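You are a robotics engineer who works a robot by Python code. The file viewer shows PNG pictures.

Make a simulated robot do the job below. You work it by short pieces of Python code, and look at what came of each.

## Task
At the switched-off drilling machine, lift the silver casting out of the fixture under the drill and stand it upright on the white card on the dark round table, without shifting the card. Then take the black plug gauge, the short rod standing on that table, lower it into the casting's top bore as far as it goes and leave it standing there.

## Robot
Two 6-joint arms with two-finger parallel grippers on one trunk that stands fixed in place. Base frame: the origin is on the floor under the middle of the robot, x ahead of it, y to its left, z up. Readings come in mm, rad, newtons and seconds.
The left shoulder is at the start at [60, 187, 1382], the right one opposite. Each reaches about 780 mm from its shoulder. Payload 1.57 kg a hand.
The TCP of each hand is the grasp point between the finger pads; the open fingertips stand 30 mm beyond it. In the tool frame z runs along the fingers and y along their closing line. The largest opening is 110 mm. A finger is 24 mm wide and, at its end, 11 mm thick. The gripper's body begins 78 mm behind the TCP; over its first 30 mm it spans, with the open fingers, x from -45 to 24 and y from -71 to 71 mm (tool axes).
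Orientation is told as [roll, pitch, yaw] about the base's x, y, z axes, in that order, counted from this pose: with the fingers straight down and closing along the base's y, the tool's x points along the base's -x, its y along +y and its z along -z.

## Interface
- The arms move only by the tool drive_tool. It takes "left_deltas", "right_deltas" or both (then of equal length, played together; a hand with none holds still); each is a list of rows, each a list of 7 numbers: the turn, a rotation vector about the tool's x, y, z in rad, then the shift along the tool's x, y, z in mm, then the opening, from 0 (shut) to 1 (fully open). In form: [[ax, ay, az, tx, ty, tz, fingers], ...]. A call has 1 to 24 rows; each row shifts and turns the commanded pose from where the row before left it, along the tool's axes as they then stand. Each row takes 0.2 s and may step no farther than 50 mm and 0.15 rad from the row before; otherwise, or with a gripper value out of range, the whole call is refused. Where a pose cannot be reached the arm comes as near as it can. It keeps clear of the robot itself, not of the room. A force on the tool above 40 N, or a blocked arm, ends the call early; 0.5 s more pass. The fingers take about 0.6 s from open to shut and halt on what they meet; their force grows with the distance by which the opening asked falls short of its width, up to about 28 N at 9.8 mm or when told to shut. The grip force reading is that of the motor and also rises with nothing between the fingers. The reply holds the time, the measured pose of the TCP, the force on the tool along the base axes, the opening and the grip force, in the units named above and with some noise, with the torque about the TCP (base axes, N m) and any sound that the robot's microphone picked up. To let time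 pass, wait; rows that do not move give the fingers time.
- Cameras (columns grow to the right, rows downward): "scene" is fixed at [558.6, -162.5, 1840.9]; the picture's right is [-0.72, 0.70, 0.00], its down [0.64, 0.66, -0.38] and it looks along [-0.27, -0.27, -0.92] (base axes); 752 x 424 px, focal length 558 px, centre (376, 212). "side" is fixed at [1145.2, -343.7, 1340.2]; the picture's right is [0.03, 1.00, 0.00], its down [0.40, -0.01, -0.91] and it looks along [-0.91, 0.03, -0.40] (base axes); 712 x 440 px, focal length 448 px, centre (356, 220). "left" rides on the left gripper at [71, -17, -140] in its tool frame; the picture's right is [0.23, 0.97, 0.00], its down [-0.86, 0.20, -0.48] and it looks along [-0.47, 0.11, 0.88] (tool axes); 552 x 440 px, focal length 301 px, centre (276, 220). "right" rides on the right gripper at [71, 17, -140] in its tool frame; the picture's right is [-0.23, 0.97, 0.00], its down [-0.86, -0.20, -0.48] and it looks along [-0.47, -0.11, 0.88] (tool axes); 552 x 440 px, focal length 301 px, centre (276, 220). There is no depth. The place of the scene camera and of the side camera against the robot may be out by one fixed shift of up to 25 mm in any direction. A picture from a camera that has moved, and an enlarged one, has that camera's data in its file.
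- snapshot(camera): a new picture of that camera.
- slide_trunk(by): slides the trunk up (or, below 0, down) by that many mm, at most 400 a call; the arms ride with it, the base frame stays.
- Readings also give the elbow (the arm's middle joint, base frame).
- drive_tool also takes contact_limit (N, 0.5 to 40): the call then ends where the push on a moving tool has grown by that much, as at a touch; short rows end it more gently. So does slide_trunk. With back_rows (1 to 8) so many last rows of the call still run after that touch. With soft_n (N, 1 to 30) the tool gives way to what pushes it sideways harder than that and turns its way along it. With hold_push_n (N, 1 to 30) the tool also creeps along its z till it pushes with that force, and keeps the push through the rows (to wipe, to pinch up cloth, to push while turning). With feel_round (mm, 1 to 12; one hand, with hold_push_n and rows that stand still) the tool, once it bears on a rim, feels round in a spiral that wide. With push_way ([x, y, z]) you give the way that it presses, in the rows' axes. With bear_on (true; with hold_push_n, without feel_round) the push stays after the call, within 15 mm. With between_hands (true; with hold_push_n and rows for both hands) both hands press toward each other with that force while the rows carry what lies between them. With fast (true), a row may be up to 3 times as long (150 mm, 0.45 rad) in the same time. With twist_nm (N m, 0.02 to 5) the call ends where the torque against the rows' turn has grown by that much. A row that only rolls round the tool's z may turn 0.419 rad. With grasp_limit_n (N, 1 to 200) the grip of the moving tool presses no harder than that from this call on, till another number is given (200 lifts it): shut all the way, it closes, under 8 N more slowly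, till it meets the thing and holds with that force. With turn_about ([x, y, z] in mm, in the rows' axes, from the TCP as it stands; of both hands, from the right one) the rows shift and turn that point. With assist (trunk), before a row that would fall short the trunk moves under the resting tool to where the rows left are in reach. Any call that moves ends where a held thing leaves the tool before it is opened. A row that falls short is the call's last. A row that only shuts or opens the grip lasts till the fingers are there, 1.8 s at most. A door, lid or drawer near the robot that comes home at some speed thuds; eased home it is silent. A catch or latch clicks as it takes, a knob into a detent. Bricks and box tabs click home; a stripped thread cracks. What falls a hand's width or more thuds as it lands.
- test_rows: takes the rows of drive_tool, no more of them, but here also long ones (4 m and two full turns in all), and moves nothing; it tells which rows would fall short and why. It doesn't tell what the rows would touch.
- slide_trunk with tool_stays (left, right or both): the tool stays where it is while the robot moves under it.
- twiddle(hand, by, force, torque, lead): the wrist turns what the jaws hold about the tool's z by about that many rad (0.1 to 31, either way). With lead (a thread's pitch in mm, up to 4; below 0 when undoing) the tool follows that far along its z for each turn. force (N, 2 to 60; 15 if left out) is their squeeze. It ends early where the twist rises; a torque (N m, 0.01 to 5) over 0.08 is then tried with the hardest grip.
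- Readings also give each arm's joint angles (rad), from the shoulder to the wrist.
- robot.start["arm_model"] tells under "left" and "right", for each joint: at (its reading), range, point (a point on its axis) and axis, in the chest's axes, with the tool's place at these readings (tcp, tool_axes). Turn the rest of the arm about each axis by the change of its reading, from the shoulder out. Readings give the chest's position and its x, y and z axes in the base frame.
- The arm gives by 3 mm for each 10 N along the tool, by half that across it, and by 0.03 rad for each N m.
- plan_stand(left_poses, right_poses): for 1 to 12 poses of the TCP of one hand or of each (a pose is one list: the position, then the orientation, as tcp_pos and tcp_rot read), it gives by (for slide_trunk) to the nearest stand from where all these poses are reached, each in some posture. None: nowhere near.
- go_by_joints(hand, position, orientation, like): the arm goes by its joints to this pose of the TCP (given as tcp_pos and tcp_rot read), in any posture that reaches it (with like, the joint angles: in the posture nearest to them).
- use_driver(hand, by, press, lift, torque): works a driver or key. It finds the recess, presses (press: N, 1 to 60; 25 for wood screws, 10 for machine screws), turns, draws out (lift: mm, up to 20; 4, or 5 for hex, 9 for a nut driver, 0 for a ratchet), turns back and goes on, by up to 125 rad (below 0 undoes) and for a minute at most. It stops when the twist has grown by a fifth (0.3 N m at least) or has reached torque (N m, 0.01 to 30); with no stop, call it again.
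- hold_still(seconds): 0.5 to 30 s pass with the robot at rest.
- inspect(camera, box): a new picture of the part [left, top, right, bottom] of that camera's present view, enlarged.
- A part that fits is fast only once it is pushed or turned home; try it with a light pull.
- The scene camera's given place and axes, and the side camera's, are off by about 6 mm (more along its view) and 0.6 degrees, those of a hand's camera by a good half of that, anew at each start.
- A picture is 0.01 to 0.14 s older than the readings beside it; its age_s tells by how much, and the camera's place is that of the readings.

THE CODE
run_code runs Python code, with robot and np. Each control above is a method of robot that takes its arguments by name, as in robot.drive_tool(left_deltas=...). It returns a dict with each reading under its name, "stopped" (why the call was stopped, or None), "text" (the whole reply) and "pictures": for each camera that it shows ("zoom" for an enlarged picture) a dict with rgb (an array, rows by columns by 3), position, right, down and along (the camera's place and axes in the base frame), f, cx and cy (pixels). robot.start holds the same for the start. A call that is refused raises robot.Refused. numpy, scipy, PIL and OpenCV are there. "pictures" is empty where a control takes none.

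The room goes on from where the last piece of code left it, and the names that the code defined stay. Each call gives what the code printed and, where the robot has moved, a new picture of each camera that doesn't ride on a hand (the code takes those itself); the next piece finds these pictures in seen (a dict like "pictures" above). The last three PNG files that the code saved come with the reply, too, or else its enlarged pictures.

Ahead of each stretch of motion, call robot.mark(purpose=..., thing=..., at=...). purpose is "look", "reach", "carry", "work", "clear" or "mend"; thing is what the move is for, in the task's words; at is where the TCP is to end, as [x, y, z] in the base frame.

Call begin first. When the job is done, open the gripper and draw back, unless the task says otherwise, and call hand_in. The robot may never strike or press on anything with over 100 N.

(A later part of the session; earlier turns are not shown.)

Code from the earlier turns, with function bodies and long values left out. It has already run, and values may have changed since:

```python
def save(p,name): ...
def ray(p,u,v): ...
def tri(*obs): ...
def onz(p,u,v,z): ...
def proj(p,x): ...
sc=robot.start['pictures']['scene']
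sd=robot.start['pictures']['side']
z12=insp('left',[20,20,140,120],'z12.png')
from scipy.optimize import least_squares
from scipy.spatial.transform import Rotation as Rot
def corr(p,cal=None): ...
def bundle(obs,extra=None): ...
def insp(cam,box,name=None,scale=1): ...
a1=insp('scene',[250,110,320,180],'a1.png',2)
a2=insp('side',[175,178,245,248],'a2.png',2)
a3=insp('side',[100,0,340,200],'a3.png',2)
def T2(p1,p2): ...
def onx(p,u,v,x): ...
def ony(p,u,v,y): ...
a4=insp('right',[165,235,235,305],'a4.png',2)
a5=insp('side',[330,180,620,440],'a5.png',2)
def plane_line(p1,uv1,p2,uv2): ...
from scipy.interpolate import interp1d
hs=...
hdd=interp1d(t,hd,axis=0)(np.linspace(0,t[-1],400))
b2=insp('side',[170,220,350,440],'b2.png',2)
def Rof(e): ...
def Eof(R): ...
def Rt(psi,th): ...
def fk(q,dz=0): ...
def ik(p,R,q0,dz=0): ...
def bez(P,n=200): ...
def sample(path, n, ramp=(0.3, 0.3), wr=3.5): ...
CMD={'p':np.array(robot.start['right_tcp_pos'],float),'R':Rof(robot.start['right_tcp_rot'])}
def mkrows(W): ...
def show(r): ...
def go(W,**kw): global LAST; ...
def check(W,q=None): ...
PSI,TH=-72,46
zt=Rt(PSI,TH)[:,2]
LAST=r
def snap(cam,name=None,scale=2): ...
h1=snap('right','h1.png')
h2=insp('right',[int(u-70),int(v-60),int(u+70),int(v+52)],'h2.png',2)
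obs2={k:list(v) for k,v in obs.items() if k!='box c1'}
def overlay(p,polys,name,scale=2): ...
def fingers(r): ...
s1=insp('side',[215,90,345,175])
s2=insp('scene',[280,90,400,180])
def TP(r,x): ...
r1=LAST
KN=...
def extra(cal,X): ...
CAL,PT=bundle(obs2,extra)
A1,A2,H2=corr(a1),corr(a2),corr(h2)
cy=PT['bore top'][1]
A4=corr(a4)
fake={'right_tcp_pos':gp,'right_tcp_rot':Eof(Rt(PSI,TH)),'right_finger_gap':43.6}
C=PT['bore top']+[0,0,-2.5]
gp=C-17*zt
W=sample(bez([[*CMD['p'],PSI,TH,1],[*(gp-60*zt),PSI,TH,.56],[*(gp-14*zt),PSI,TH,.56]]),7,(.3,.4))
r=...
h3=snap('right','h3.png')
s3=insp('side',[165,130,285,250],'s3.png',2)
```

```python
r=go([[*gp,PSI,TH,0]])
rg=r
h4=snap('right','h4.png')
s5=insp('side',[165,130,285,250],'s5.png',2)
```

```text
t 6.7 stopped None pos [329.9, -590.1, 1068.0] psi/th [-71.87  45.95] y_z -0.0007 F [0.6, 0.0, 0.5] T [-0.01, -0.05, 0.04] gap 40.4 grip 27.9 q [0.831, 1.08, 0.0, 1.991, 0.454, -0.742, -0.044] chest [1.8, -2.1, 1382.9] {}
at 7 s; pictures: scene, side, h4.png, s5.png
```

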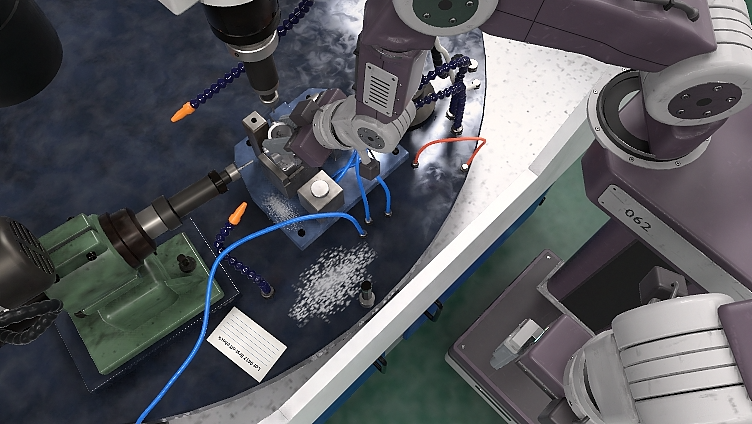

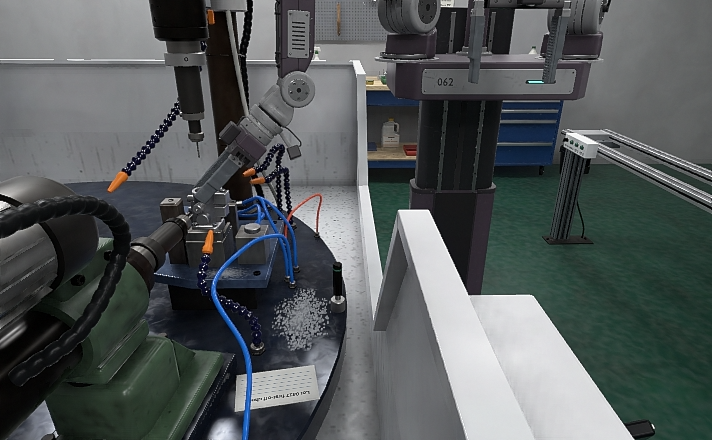

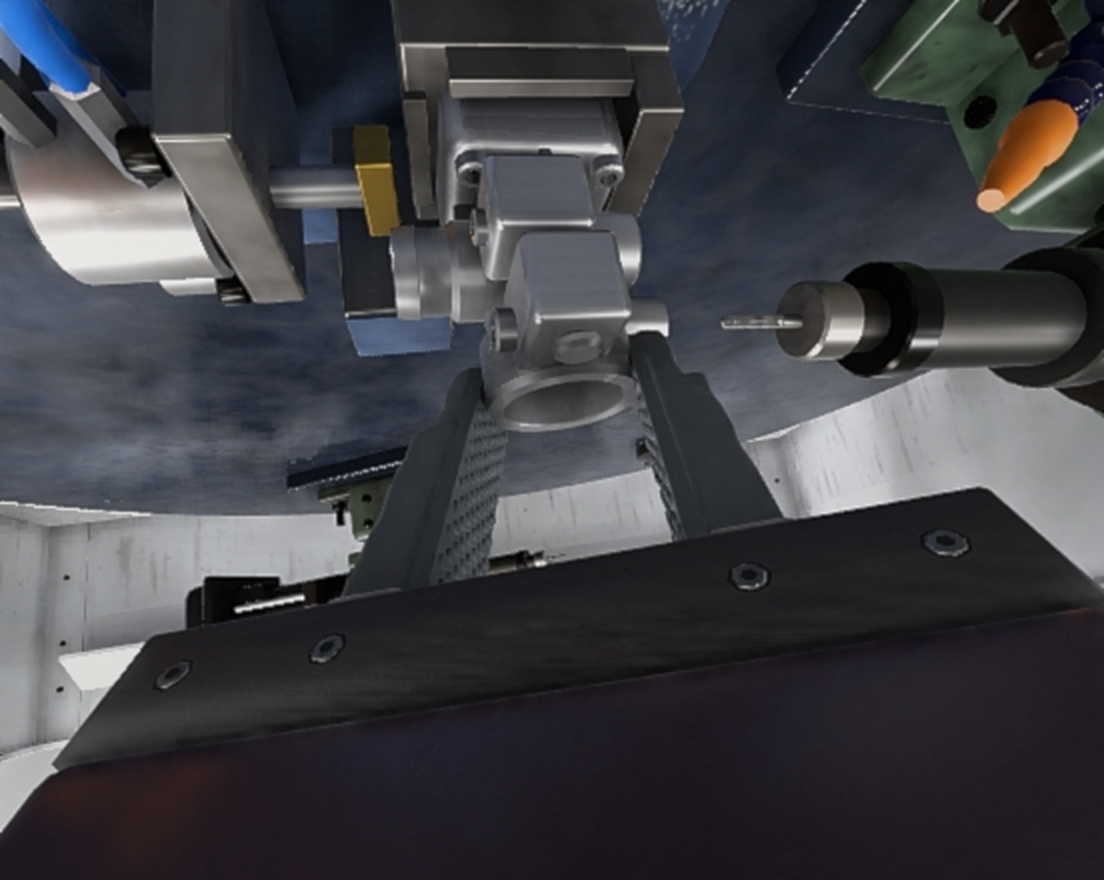

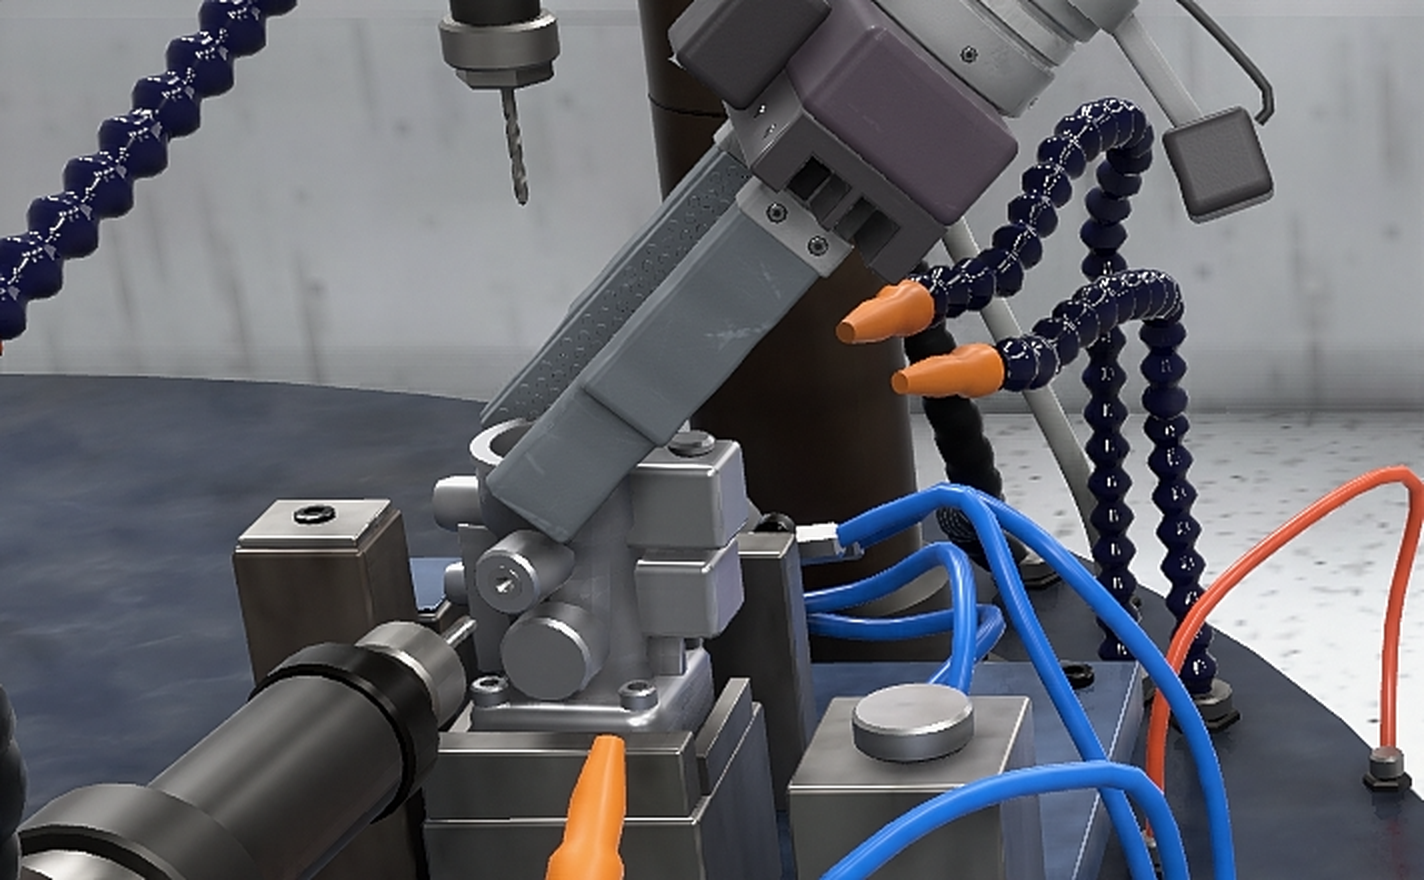

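```python
cardc=np.mean([PT['card '+k] for k in 'abcd'],0);print(cardc)
robot.mark(purpose='carry',thing='silver casting',at=[584,-434,922])
F0=np.array(rg['right_force'])
up=gp+[0,0,30]
r=go(sample(bez([[*gp,PSI,TH,0],[*up,PSI,TH,0]]),6,(.25,.2)),contact_limit=14)
h5=snap('right','h5.png')
s6=insp('side',[165,110,285,250],'s6.png',2)
```

```text
[ 598.27 -443.65  820.7 ]
t 8.6 stopped None pos [331.1, -591.2, 1098.4] psi/th [-72.09  45.95] y_z -0.0021 F [-0.4, 0.0, -2.4] T [0.0, -0.02, 0.02] gap 40.4 grip 28.4 q [0.829, 0.977, 0.0, 2.046, 0.482, -0.698, -0.079] chest [1.8, -2.3, 1382.9] {}
at 9 s; pictures: scene, side, h5.png, s6.png
```

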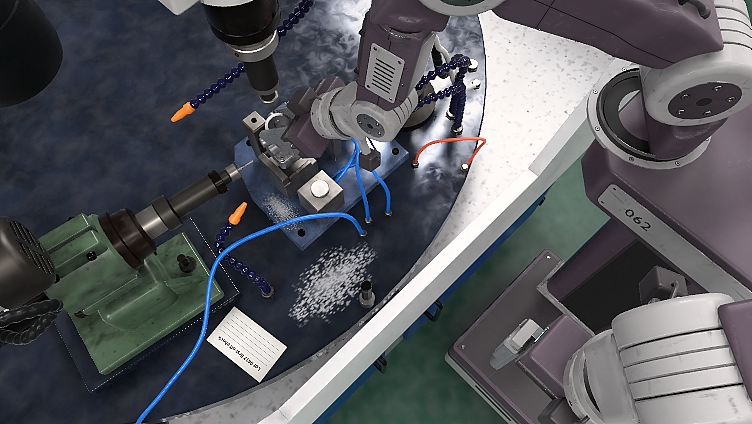

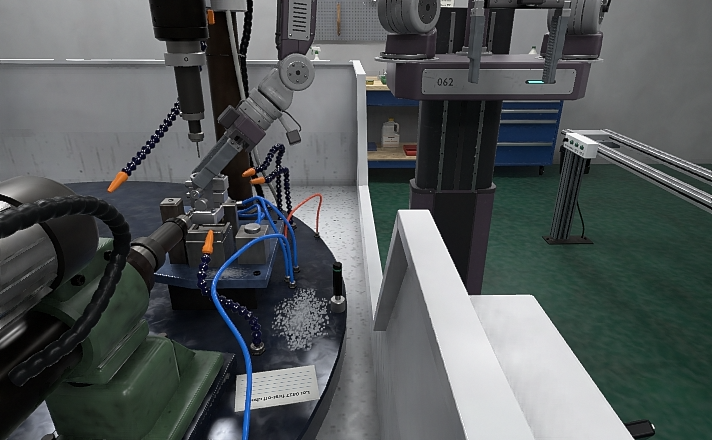

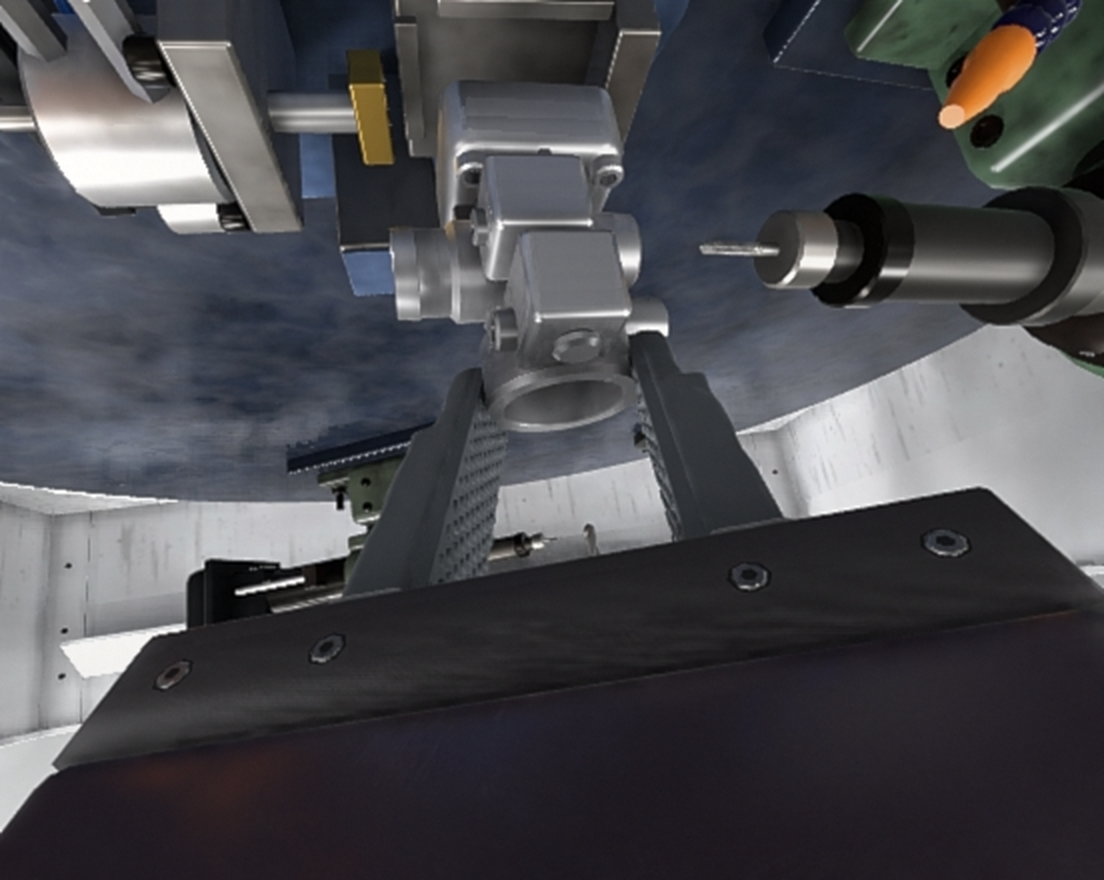

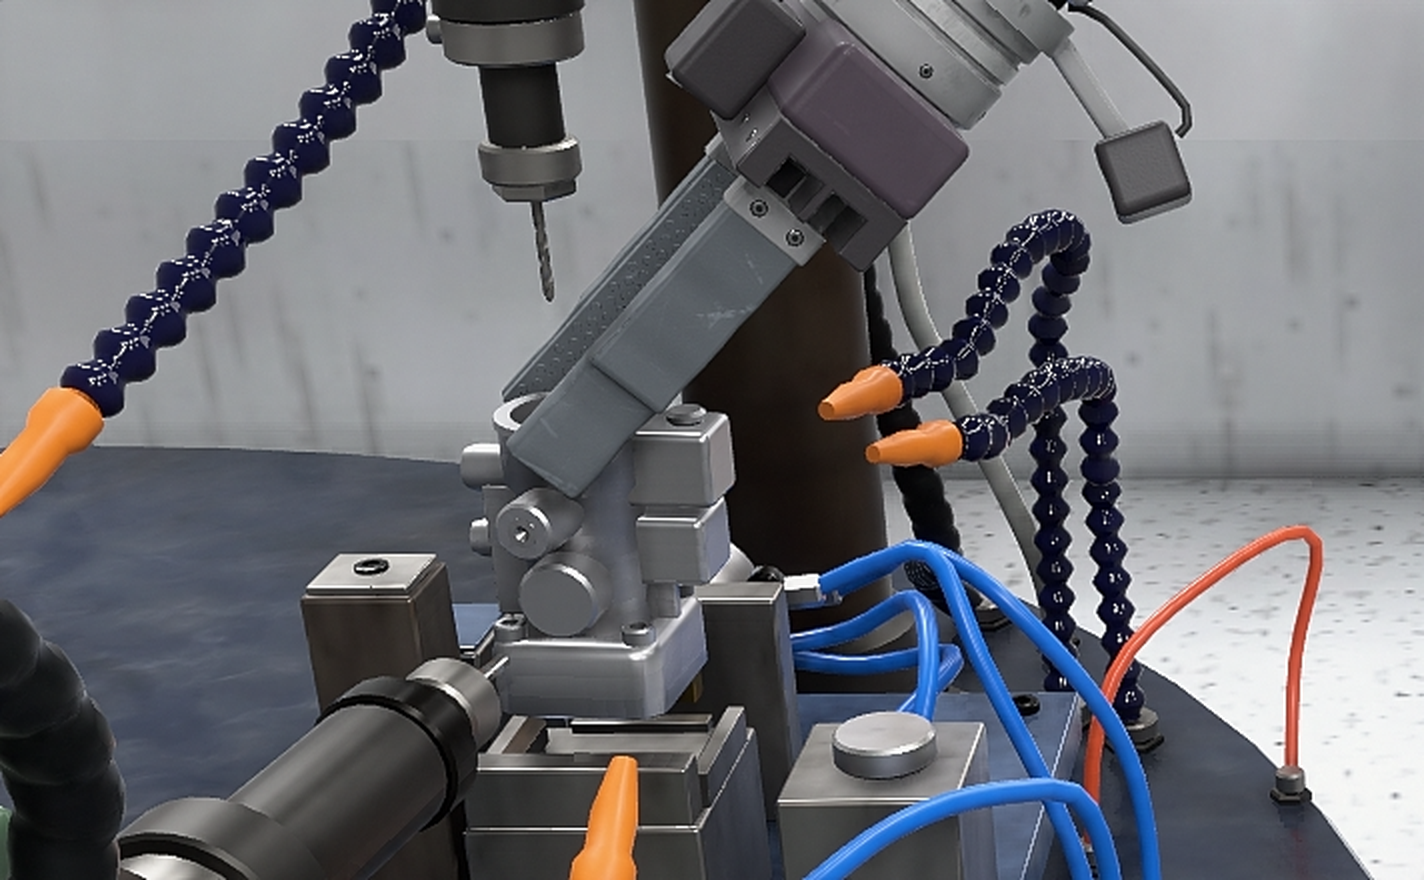

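```python
S3,S6,H3,H5=corr(s3),corr(s6),corr(h3),corr(h5)
ub=T2((505,522),(553,403))[0];lb=onx(A2,618/2,538/2,364);sc1=PT['screw flange'];sc2=onz(A2,520/2,574/2,sc1[2]);sc3=onz(H3,467/2,173/2,sc1[2])
b1_=T2((870,532),(903,197))[0];b2_=T2((990,437),(940,152))[0];yb=np.array([330,-638,1038.])
print(sc1,sc2,sc3)
M=[(ub,'s',(508,587),(521,533)),(lb,'s',(549,663),(557,600)),(sc1,'s',(641,688),(638,627)),(sc2,'s',(490,688),(509,622)),(PT['plug top'],'s',(690,437),(684,411)),(b1_,'s',(719,468),(713,440)),(yb,'s',(428,507),(462,465)),
(sc1,'h',(608,170),(609,177)),(sc3,'h',(467,173),(472,177)),(PT['plug top'],'h',(571,351),(576,351)),(PT['bore top'],'h',(565,400),(562,401)),(b2_,'h',(527,320),(537,318)),(b1_,'h',(620,313),(629,314))]
c0=PT['bore top']
def f(x):
    o=[]
    for P,c,a,b in M:
        A,B=(S3,S6) if c=='s' else (H3,H5)
        Q=Rot.from_rotvec(x[3:]).apply(P-c0)+c0+x[:3]
        o+=list((2*proj(B,Q)-b)-(2*proj(A,P)-a))
    return np.array(o)
s=least_squares(f,[0,0,30,0,0,0]);print(s.x[:3],np.degrees(s.x[3:]),s.fun.round(1))
Rh=Rof(LAST['right_tcp_rot']);ph=np.array(LAST['right_tcp_pos'])
rim_t=Rh.T@(c0+s.x[:3]-ph);Rc_t=Rh.T@Rot.from_rotvec(s.x[3:]).as_matrix();print('rim in tool',rim_t,'axis in tool',Rc_t[:,2],'theta for upright',np.degrees(np.arctan2(-Rc_t[0,2],-Rc_t[2,2])))
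print('base bottom',onx(S6,570/2,714/2,334.4+25.5),onx(S6,497/2,700/2,334.4+22),onx(S6,665/2,705/2,334.4+22))
SC,SD=corr(sc),corr(sd);HOSE=[]
for u,v in hs[:15]:
    rs=[tri((SC,u,v),(SD,*q)) for q in hdd]; e=np.array([r[1][0] for r in rs])
    loc=[rs[i][0] for i in range(len(e)) if e[i]<3 and e[i]==e[max(0,i-15):i+15].min()]
    print([a.round().tolist() for a in loc])
```

```text
[ 353.81 -582.73  996.02] [ 352.33 -622.63  996.02] [ 313.22 -580.76  996.02]
[ 0.02  1.48 30.16] [-0.93 -0.01 -2.77] [-0.  -0.5 -0.4  0.5 -1.3 -0.6 -1.5  0.2  2.2 -1.8 -3.2 -3.7 -2.6 -1.4  0.  -2.3 -2.3 -4.9  1.7 -0.6  2.3  1.1 -0.7 -0.6 -0.8 -1. ]
rim in tool [ 0.2   0.1  14.76] axis in tool [-0.71  0.   -0.71] theta for upright 45.071401538689344
base bottom [ 359.9  -605.38  999.45] [ 356.4  -627.92 1002.68] [ 356.4  -577.53 1000.71]
[[300.0, -448.0, 836.0]]
[[314.0, -450.0, 914.0], [193.0, -597.0, 448.0]]
[[330.0, -460.0, 951.0], [237.0, -585.0, 582.0]]
[[359.0, -478.0, 970.0], [294.0, -583.0, 680.0]]
[[396.0, -498.0, 980.0], [358.0, -580.0, 771.0]]
[[437.0, -514.0, 985.0], [418.0, -572.0, 843.0]]
[[478.0, -531.0, 980.0], [471.0, -562.0, 908.0]]
[[513.0, -542.0, 973.0]]
[[544.0, -525.0, 1001.0], [543.0, -540.0, 967.0]]
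[[571.0, -487.0, 1049.0], [573.0, -524.0, 957.0]]
[[598.0, -443.0, 1085.0], [606.0, -498.0, 940.0]]
[[622.0, -416.0, 1094.0], [637.0, -476.0, 921.0]]
[[646.0, -406.0, 1092.0], [668.0, -466.0, 909.0]]
[[684.0, -399.0, 1088.0], [718.0, -464.0, 886.0]]
[[719.0, -393.0, 1091.0], [760.0, -454.0, 899.0]]
at 9 s; pictures: none, as the robot has not moved
```

```python
B2=corr(b2)
cs=np.array([(535,580),(525,565),(505,550),(485,535),(465,520),(440,495),(440,475),(462,447)])/2
cd=np.array([(700,490),(700,460),(695,430),(685,402),(665,378),(642,362),(615,347),(590,333),(560,318),(525,300),(497,283),(480,255),(478,220),(487,185),(497,150),(503,125)])/2
t=np.r_[0,np.cumsum(np.linalg.norm(np.diff(cd,axis=0),axis=1))];cdd=interp1d(t,cd,axis=0)(np.linspace(0,t[-1],300))
for u,v in cs:
    rs=[tri((SC,u,v),(B2,*q)) for q in cdd]; e=np.array([r[1][0] for r in rs])
    print([(rs[i][0].round().tolist(),round(float(e[i]),1)) for i in range(len(e)) if e[i]<5 and e[i]==e[max(0,i-15):i+15].min()])
print('base',onz(B2,700/2,515/2,826),onz(SC,535/2,586/2,826))
A5=corr(a5);Z12=corr(z12)
print('wall',plane_line(A5,(345/2,280/2),Z12,(431,130)),plane_line(SC,(800/2,575/2),Z12,(431,130)),tri((A5,370/2,511/2),(SC,557/2,818/2)))
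d1=insp('scene',[200,190,300,310],'d1.png',2)
```

```text
[([508.0, -489.0, 836.0], 0.4)]
[([507.0, -492.0, 879.0], 0.1)]
[([513.0, -505.0, 905.0], 0.0)]
[([517.0, -522.0, 922.0], 0.1)]
[([522.0, -538.0, 937.0], 0.1)]
[([524.0, -561.0, 959.0], 0.0)]
[([514.0, -565.0, 980.0], 0.0)]
[([487.0, -560.0, 1005.0], 0.0)]
base [ 512.54 -489.79  826.  ] [ 510.95 -487.82  826.  ]
wall (array([ 446.46, -295.62,  959.88]), array([ 375.59, -295.62,  959.88])) (array([ 351.75, -302.58,  944.43]), array([ 377.04, -302.58,  944.43])) (array([ 621.51, -295.43,  946.18]), array([1.96, 1.96]))
at 9 s; pictures: d1.png
```

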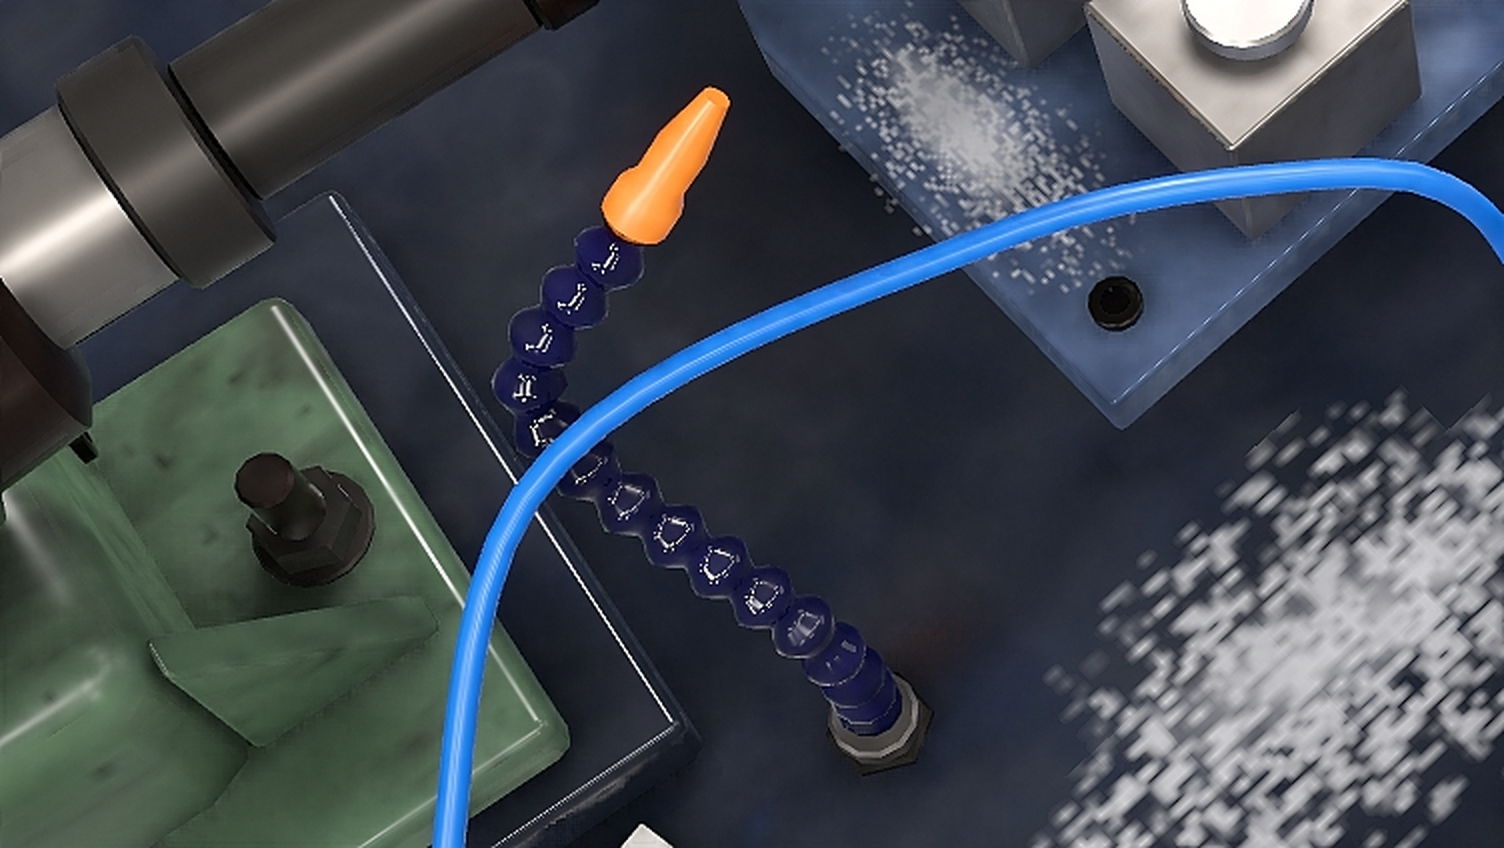

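```python
def poly(P,step=4):
    P=np.array(P,float);t=np.r_[0,np.cumsum(np.linalg.norm(np.diff(P,axis=0),axis=1))];return interp1d(t,P,axis=0)(np.arange(0,t[-1],step))
OB={'hose':(poly([(300,-448,836),(314,-450,914),(330,-460,951),(359,-478,970),(396,-498,980),(437,-514,985),(478,-531,980),(513,-542,973),(543,-540,967),(573,-524,957),(606,-498,940),(637,-476,921),(668,-466,909),(718,-464,886)]),4),
'cool':(poly([(511,-489,820),(507,-492,879),(513,-505,905),(517,-522,922),(524,-561,959),(514,-565,980),(487,-560,1005),(451,-562,1026)]),9),
'gauge':(poly([(385.6,-348.4,820),(385.6,-348.4,918)]),10),
'wall':(poly([(0,-298,960),(610,-298,960),(880,-298,1245)]),0),
'button':(poly([(320,-517,975),(347,-517,975)]),7),
'hdrill':(poly([(392,-610,1032),(420,-610,1032)]),3),
'drill':(poly([(335,-602.4,1122),(335,-602.4,1155)]),2),'quill':(poly([(335,-602.4,1170),(335,-602.4,1300)]),22)}
def boxd(Q,lo,hi): return np.linalg.norm(np.maximum(np.maximum(np.array(lo)-Q,Q-np.array(hi)),0),axis=1).min()
def clear(W,cast=False,skip=()):
    for w in W:
        R=Rt(w[3],w[4]);p=np.array(w[:3]);g=max(w[5]*55,22);o={}
        for k,(P,r) in OB.items():
            if k in skip: continue
            Q=(P-p)@R;hw=max(59,g+16)
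            d={'fing':boxd(Q,[-12,-g-15,-78],[12,g+15,30]),'body':boxd(Q,[-24,-hw,-135],[24,hw,-78]),'mot':boxd(Q,[-45,-18,-125],[0,18,-78]),'wrist':boxd(Q,[-40,-45,-280],[40,45,-135]),'cam':np.linalg.norm(Q-[77,18,-151],axis=1).min()-22}
            if cast:
                Qc=(Q-rim_t)@Rc_t;d['cast']=boxd(Qc,[-45,-38,-90],[36,44,0])
            m=min(d,key=d.get)
            if d[m]-r<45:o[k]=(m,round(float(d[m]-r)))
        print(np.round(w,1),o)
PS2,TH2=5,45.1
rimD=np.array([596.6,-433.8,820.7+88.5]);place=rimD-Rt(PS2,TH2)@rim_t;print(place)
ab=place+[0,0,14]
W=sample(bez([[*CMD['p'],PSI,TH,0],[322,-520,1112,-72,TH,0],[345,-450,1150,-50,45.5,0],[520,-415,1150,-5,TH2,0],[ab[0]-4,ab[1]+12,1090,PS2,TH2,0],[ab[0],ab[1],1010,PS2,TH2,0],[*ab,PS2,TH2,0]]),20,(.25,.35))
clear(W,True);check(W)
```

```text
[ 586.33 -434.79  919.76]
[ 330.  -585.3 1098.4  -71.9   46.     0. ] {'button': ('cast', 34), 'hdrill': ('cast', 20), 'drill': ('fing', 15), 'quill': ('mot', 21)}
[ 329.5 -569.6 1102.4  -71.2   46.     0. ] {'button': ('cast', 26), 'hdrill': ('cast', 21), 'drill': ('fing', 23), 'quill': ('mot', 36)}
[ 332.5 -547.3 1108.9  -68.5   45.9    0. ] {'hose': ('cast', 36), 'button': ('cast', 26), 'hdrill': ('cast', 21), 'drill': ('cast', 22)}
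[ 342.1 -523.7 1116.3  -63.4   45.8    0. ] {'hose': ('cast', 35), 'button': ('cast', 34), 'hdrill': ('cast', 39), 'drill': ('cast', 32)}
[ 357.7 -502.8 1122.4  -57.    45.7    0. ] {'hose': ('cast', 37), 'cool': ('cast', 41), 'button': ('cast', 40), 'drill': ('cast', 44)}
[ 376.9 -485.7 1126.2  -50.    45.6    0. ] {'hose': ('cast', 38), 'cool': ('cast', 40), 'button': ('cast', 44)}
[ 398.2 -471.6 1127.8  -42.9   45.6    0. ] {'hose': ('cast', 39)}
[ 421.1 -459.9 1127.1  -35.8   45.5    0. ] {'hose': ('cast', 38)}
[ 445.  -450.2 1124.   -28.8   45.4    0. ] {'hose': ('cast', 35), 'cool': ('cast', 40)}
[ 469.7 -442.4 1118.1  -22.    45.3    0. ] {'hose': ('cast', 39)}
[ 494.7 -436.2 1109.   -15.4   45.3    0. ] {}
[ 519.4 -431.9 1095.6   -9.3   45.2    0. ] {}
[ 542.8 -429.5 1076.9   -3.8   45.2    0. ] {'hose': ('cast', 36)}
[ 562.6 -429.3 1051.9    0.5   45.1    0. ] {'hose': ('cast', 17)}
[ 576.  -430.6 1022.7    3.3   45.1    0. ] {'hose': ('cast', 5), 'cool': ('cast', 42)}
[ 582.9 -432.5  993.7    4.5   45.1    0. ] {'hose': ('cast', 0), 'cool': ('cast', 36)}
[ 585.5 -433.9  968.7    4.9   45.1    0. ] {'hose': ('cast', -3), 'cool': ('cast', 34)}
[ 586.2 -434.6  949.7    5.    45.1    0. ] {'hose': ('cast', -3), 'cool': ('cast', 32)}
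[ 586.3 -434.8  937.8    5.    45.1    0. ] {'hose': ('cast', -1), 'cool': ('cast', 31)}
[ 586.3 -434.8  933.8    5.    45.1    0. ] {'hose': ('cast', 2), 'cool': ('cast', 31)}
max step 32.1870529661485 0.12385328978533679
[ 330.  -585.3 1098.4  -71.9   46.     0. ] [ 0.82  0.98  0.    2.05  0.48 -0.71 -0.07] 0.0 cam [ 300. -437. 1145.]
[ 329.5 -569.6 1102.4  -71.2   46.     0. ] [ 0.8   0.96  0.    2.11  0.48 -0.74 -0.04] 0.0 cam [ 297. -422. 1149.]
[ 332.5 -547.3 1108.9  -68.5   45.9    0. ] [ 0.76  0.92  0.    2.19  0.44 -0.78 -0.01] 0.0 cam [ 293. -402. 1155.]
[ 342.1 -523.7 1116.3  -63.4   45.8    0. ] [ 0.73  0.89  0.    2.27  0.38 -0.81  0.01] 0.0 cam [ 290. -382. 1163.]
[ 357.7 -502.8 1122.4  -57.    45.7    0. ] [ 0.7   0.86  0.    2.31  0.29 -0.83  0.01] 0.0 cam [ 290. -368. 1169.]
[ 376.9 -485.7 1126.2  -50.    45.6    0. ] [ 0.68  0.84  0.    2.32  0.19 -0.82  0.01] 0.0 cam [ 294. -360. 1173.]
[ 398.2 -471.6 1127.8  -42.9   45.6    0. ] [ 0.67  0.84  0.    2.3   0.08 -0.79 -0.  ] 0.0 cam [ 300. -357. 1175.]
[ 421.1 -459.9 1127.1  -35.8   45.5    0. ] [ 0.66  0.85  0.    2.26 -0.04 -0.76  0.  ] 0.0 cam [ 310. -359. 1175.]
[ 445.  -450.2 1124.   -28.8   45.4    0. ] [ 0.66  0.87  0.    2.19 -0.17 -0.71  0.02] 0.0 cam [ 322. -363. 1172.]
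[ 469.7 -442.4 1118.1  -22.    45.3    0. ] [ 0.65  0.91  0.    2.1  -0.32 -0.66  0.06] 0.0 cam [ 338. -371. 1166.]
[ 494.7 -436.2 1109.   -15.4   45.3    0. ] [ 0.65  0.96  0.    1.98 -0.48 -0.61  0.13] 0.0 cam [ 355. -380. 1157.]
[ 519.4 -431.9 1095.6   -9.3   45.2    0. ] [ 0.65  1.03  0.    1.84 -0.67 -0.56  0.23] 0.0 cam [ 375. -391. 1144.]
[ 542.8 -429.5 1076.9   -3.8   45.2    0. ] [ 0.64  1.13  0.    1.67 -0.86 -0.53  0.36] 0.0 cam [ 395. -403. 1125.]
[ 562.6 -429.3 1051.9    0.5   45.1    0. ] [ 0.64  1.25  0.    1.49 -1.05 -0.51  0.5 ] 0.0 cam [ 413. -414. 1100.]
[ 576.  -430.6 1022.7    3.3   45.1    0. ] [ 0.64  1.38  0.    1.31 -1.19 -0.51  0.61] 0.0 cam [ 426. -422. 1071.]
[ 582.9 -432.5  993.7    4.5   45.1    0. ] [ 0.64  1.5   0.    1.15 -1.29 -0.5   0.7 ] 0.0 cam [ 433. -427. 1042.]
[ 585.5 -433.9  968.7    4.9   45.1    0. ] [ 0.64  1.6   0.    1.01 -1.35 -0.5   0.77] 0.0 cam [ 435. -430. 1017.]
[ 586.2 -434.6  949.7    5.    45.1    0. ] [ 0.64  1.69  0.    0.9  -1.41 -0.5   0.83] 0.0 cam [ 436. -431.  998.]
[ 586.3 -434.8  937.8    5.    45.1    0. ] [ 0.64  1.74  0.    0.82 -1.45 -0.49  0.87] 0.0 cam [ 436. -431.  986.]
[ 586.3 -434.8  933.8    5.    45.1    0. ] [ 0.64  1.76  0.    0.79 -1.47 -0.49  0.89] 0.0 cam [ 436. -431.  982.]
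every row is in reach
at 9 s; pictures: scene, side
```

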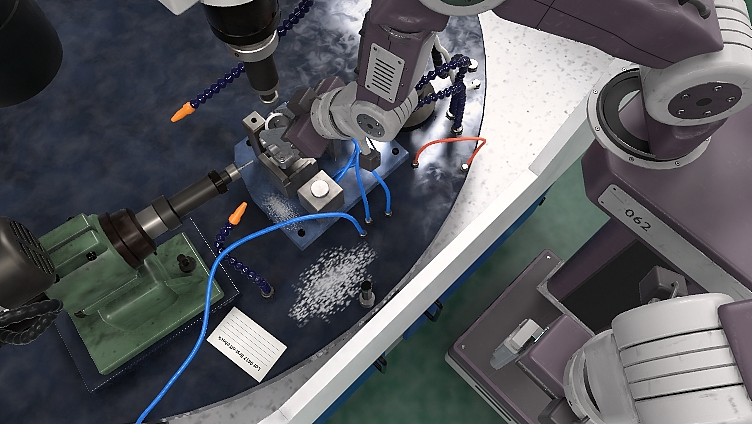

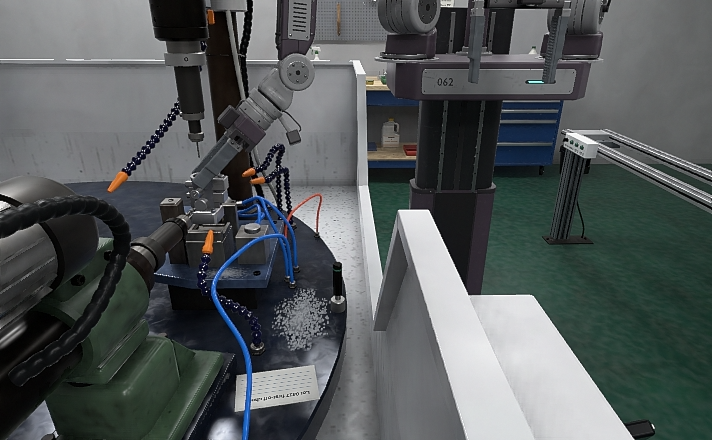

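```python
rimD=np.array([596.0,-431.5,820.7+88.5]);place=rimD-Rt(PS2,TH2)@rim_t
ab=place+[0,0,14]
robot.mark(purpose='carry',thing='silver casting',at=place.tolist())
W=sample(bez([[*CMD['p'],PSI,TH,0],[322,-520,1112,-72,TH,0],[345,-450,1150,-50,45.5,0],[520,-410,1145,-5,TH2,0],[ab[0]-12,ab[1]+20,1085,PS2,TH2,0],[ab[0]-5,ab[1]+10,1005,PS2,TH2,0],[*ab,PS2,TH2,0]]),20,(.25,.35))
r=go(W);print(ab)
h6=snap('right','h6.png')
s7=insp('side',[200,290,360,430],'s7.png',2)
s8=insp('scene',[180,270,320,400],'s8.png',2)
```

```text
t 13.0 stopped None pos [586.6, -431.7, 936.0] psi/th [ 4.92 45.15] y_z 0.0014 F [0.4, -0.4, -3.2] T [0.01, 0.04, -0.03] gap 40.4 grip 27.9 q [0.63, 1.724, 0.0, 0.871, -1.377, -0.492, 0.803] chest [2.4, -1.8, 1381.9] {}
[ 585.73 -432.49  933.76]
at 13 s; pictures: scene, side, h6.png, s7.png, s8.png
```

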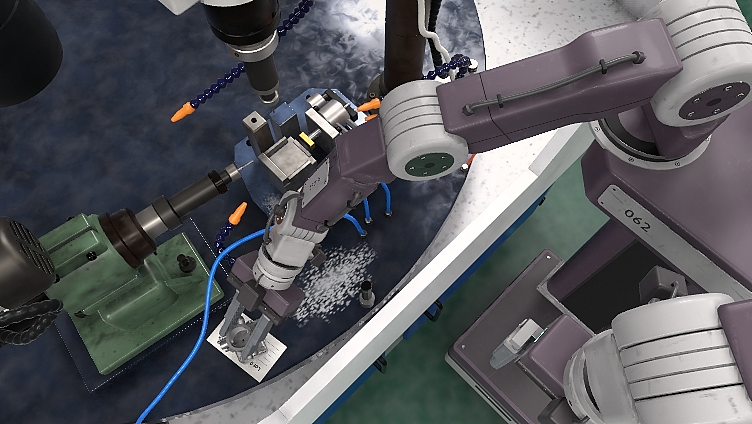

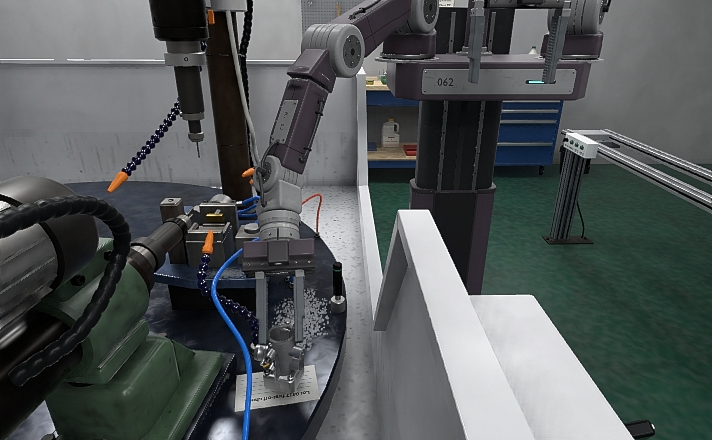

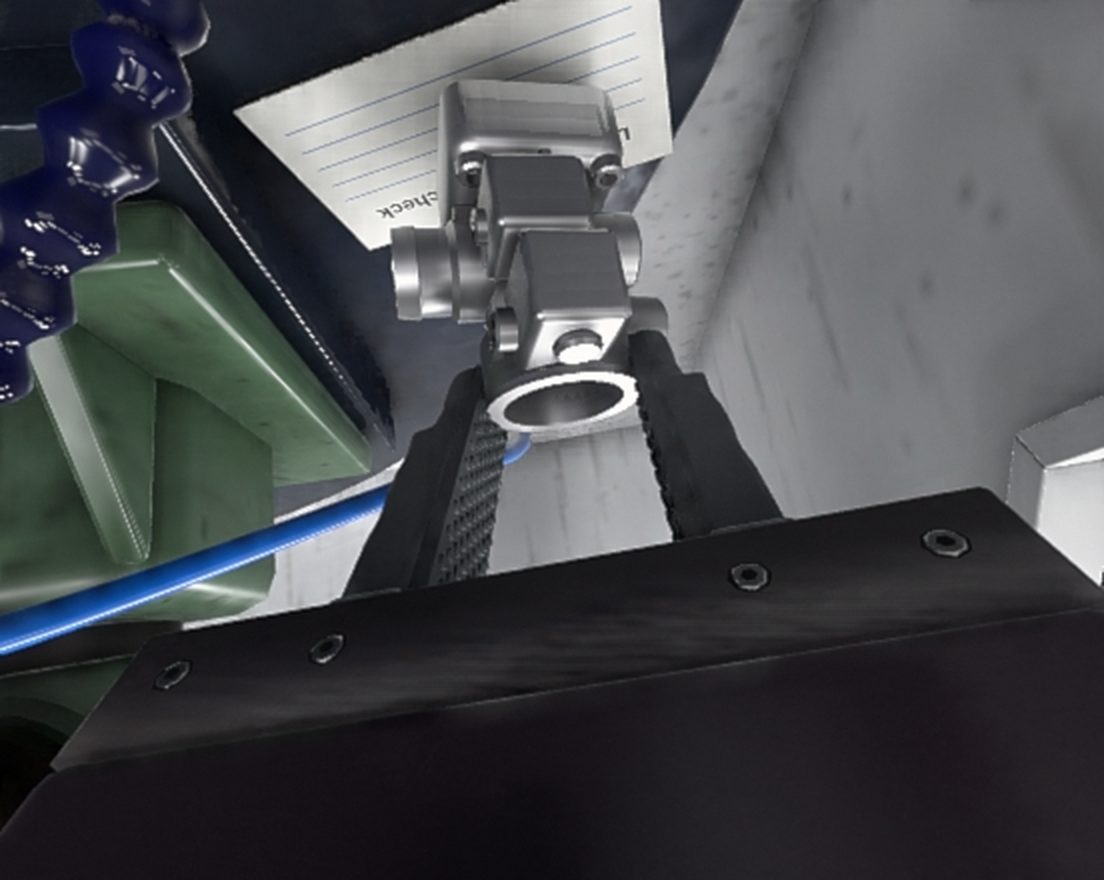

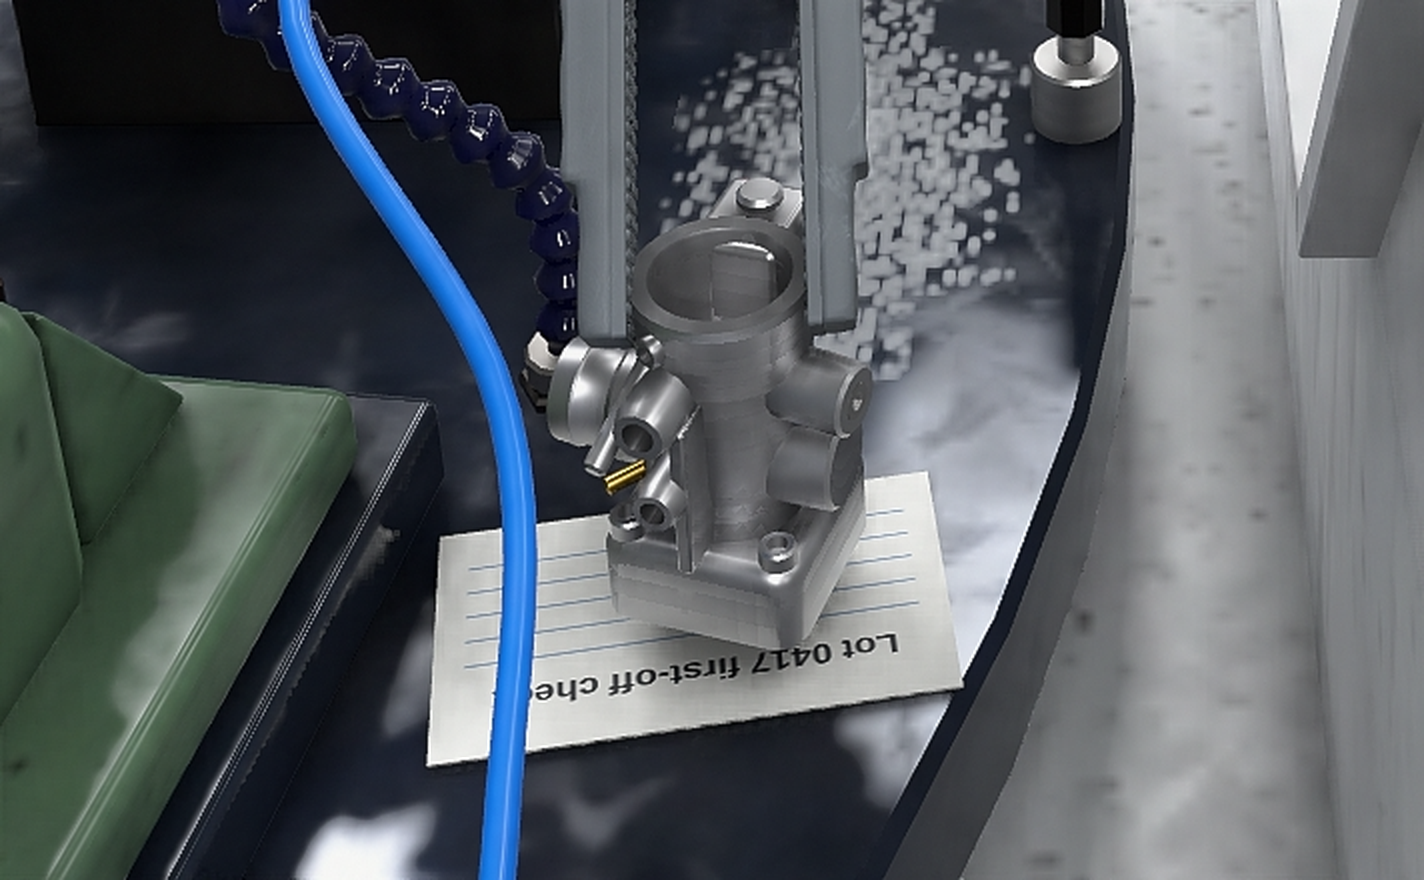

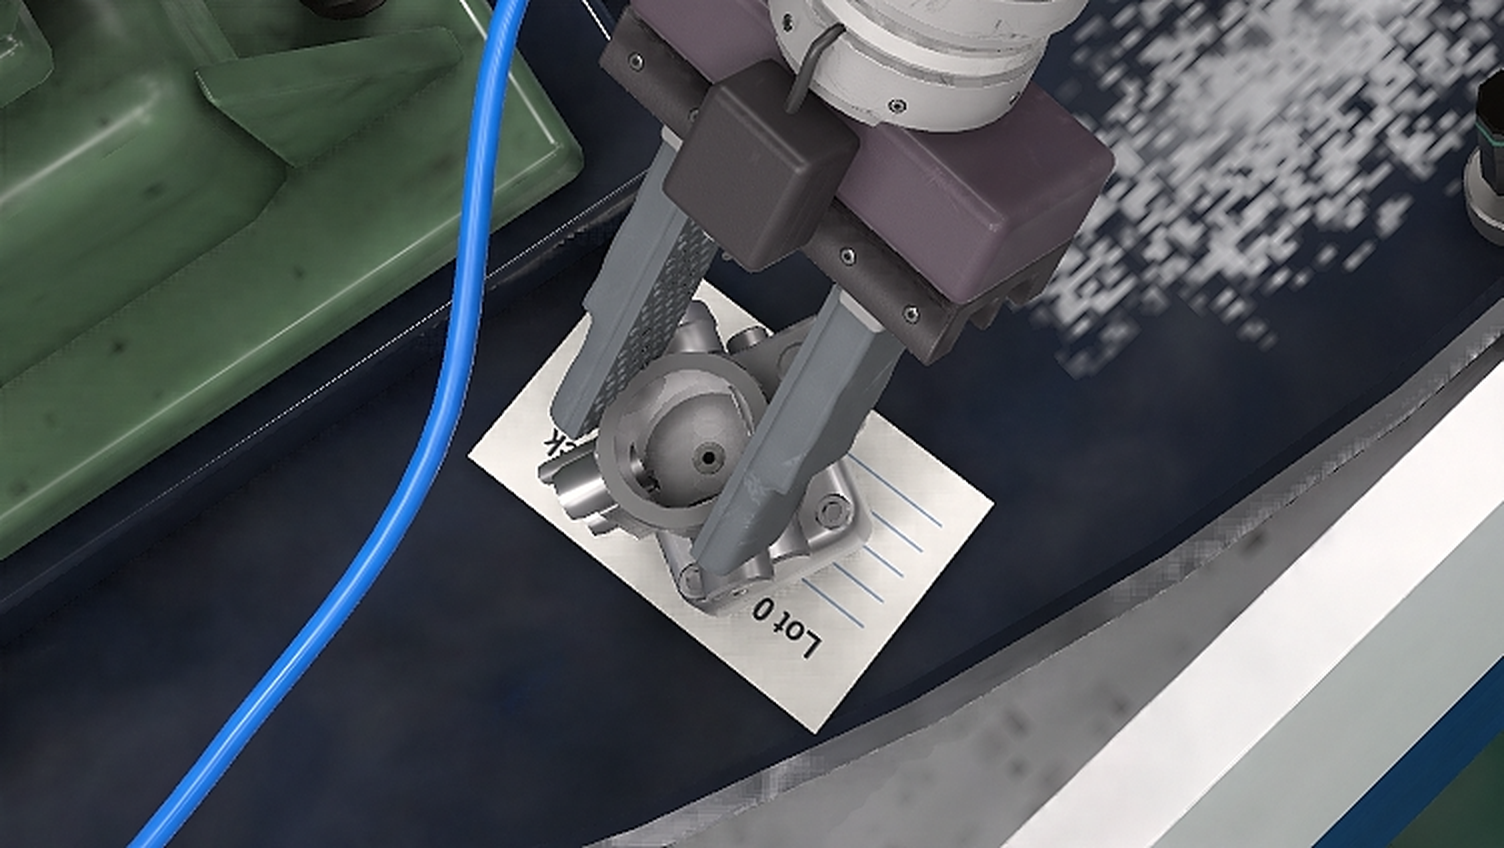

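```python
dz=np.cumsum([4,4,3,2]+[1.2]*8)
r=go([[*(ab-[0,0,d]),PS2,TH2,0] for d in dz],contact_limit=3)
print(r['text'])
h7=snap('right','h7.png')
s9=insp('side',[200,290,360,430],'s9.png',2)
```

```text
t 14.7 stopped stopped in row 6 (right hand): the force on the tool changed by as much as was asked; the commanded pose now lies on the row's line, as far along as the tool got pos [585.4, -432.4, 922.5] psi/th [ 5.02 45.21] y_z 0.0028 F [-1.0, -0.2, -0.7] T [0.01, -0.01, -0.02] gap 40.4 grip 28.2 q [0.634, 1.784, 0.0, 0.785, -1.421, -0.492, 0.852] chest [2.2, -1.6, 1381.9] {}
time_s: 14.7
left_tcp_pos: [402.4, -67.1, 1294.8]
left_tcp_rot: [0.002, 0.003, -0.002]
left_force: [-1.2, 0.2, 0.3]
left_ft_torque: [-0.03, -0.03, 0.03]
left_finger_gap: 109.7
left_grip_force: 0.1
left_joint angles: [-0.637, 0.557, 0.0, 1.421, 0.0, 1.162, 0.637]
left_elbow: [202.5, 80.2, 1606.4]
right_tcp_pos: [585.4, -432.4, 922.5]
right_tcp_rot: [0.004, -0.789, 0.082]
right_force: [-1.0, -0.2, -0.7]
right_ft_torque: [0.01, -0.01, -0.02]
right_finger_gap: 40.4
right_grip_force: 28.2
right_joint angles: [0.634, 1.784, 0.0, 0.785, -1.421, -0.492, 0.852]
right_elbow: [279.7, -347.6, 1290.5]
right joints allow a turn about the tool's z of: [2.094, -3.84]
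trunk travel left (down, up): [-910.0, 80.0]
chest position: [2.2, -1.6, 1381.9]
chest axes: [[1.0, 0.0, -0.0016], [0.0, 1.0, 0.0017], [0.0016, -0.0017, 1.0]]
stopped in row 6 (right hand): the force on the tool changed by as much as was asked; the commanded pose now lies on the row's line, as far along as the tool got
at 15 s; pictures: scene, side, h7.png, s9.png
```

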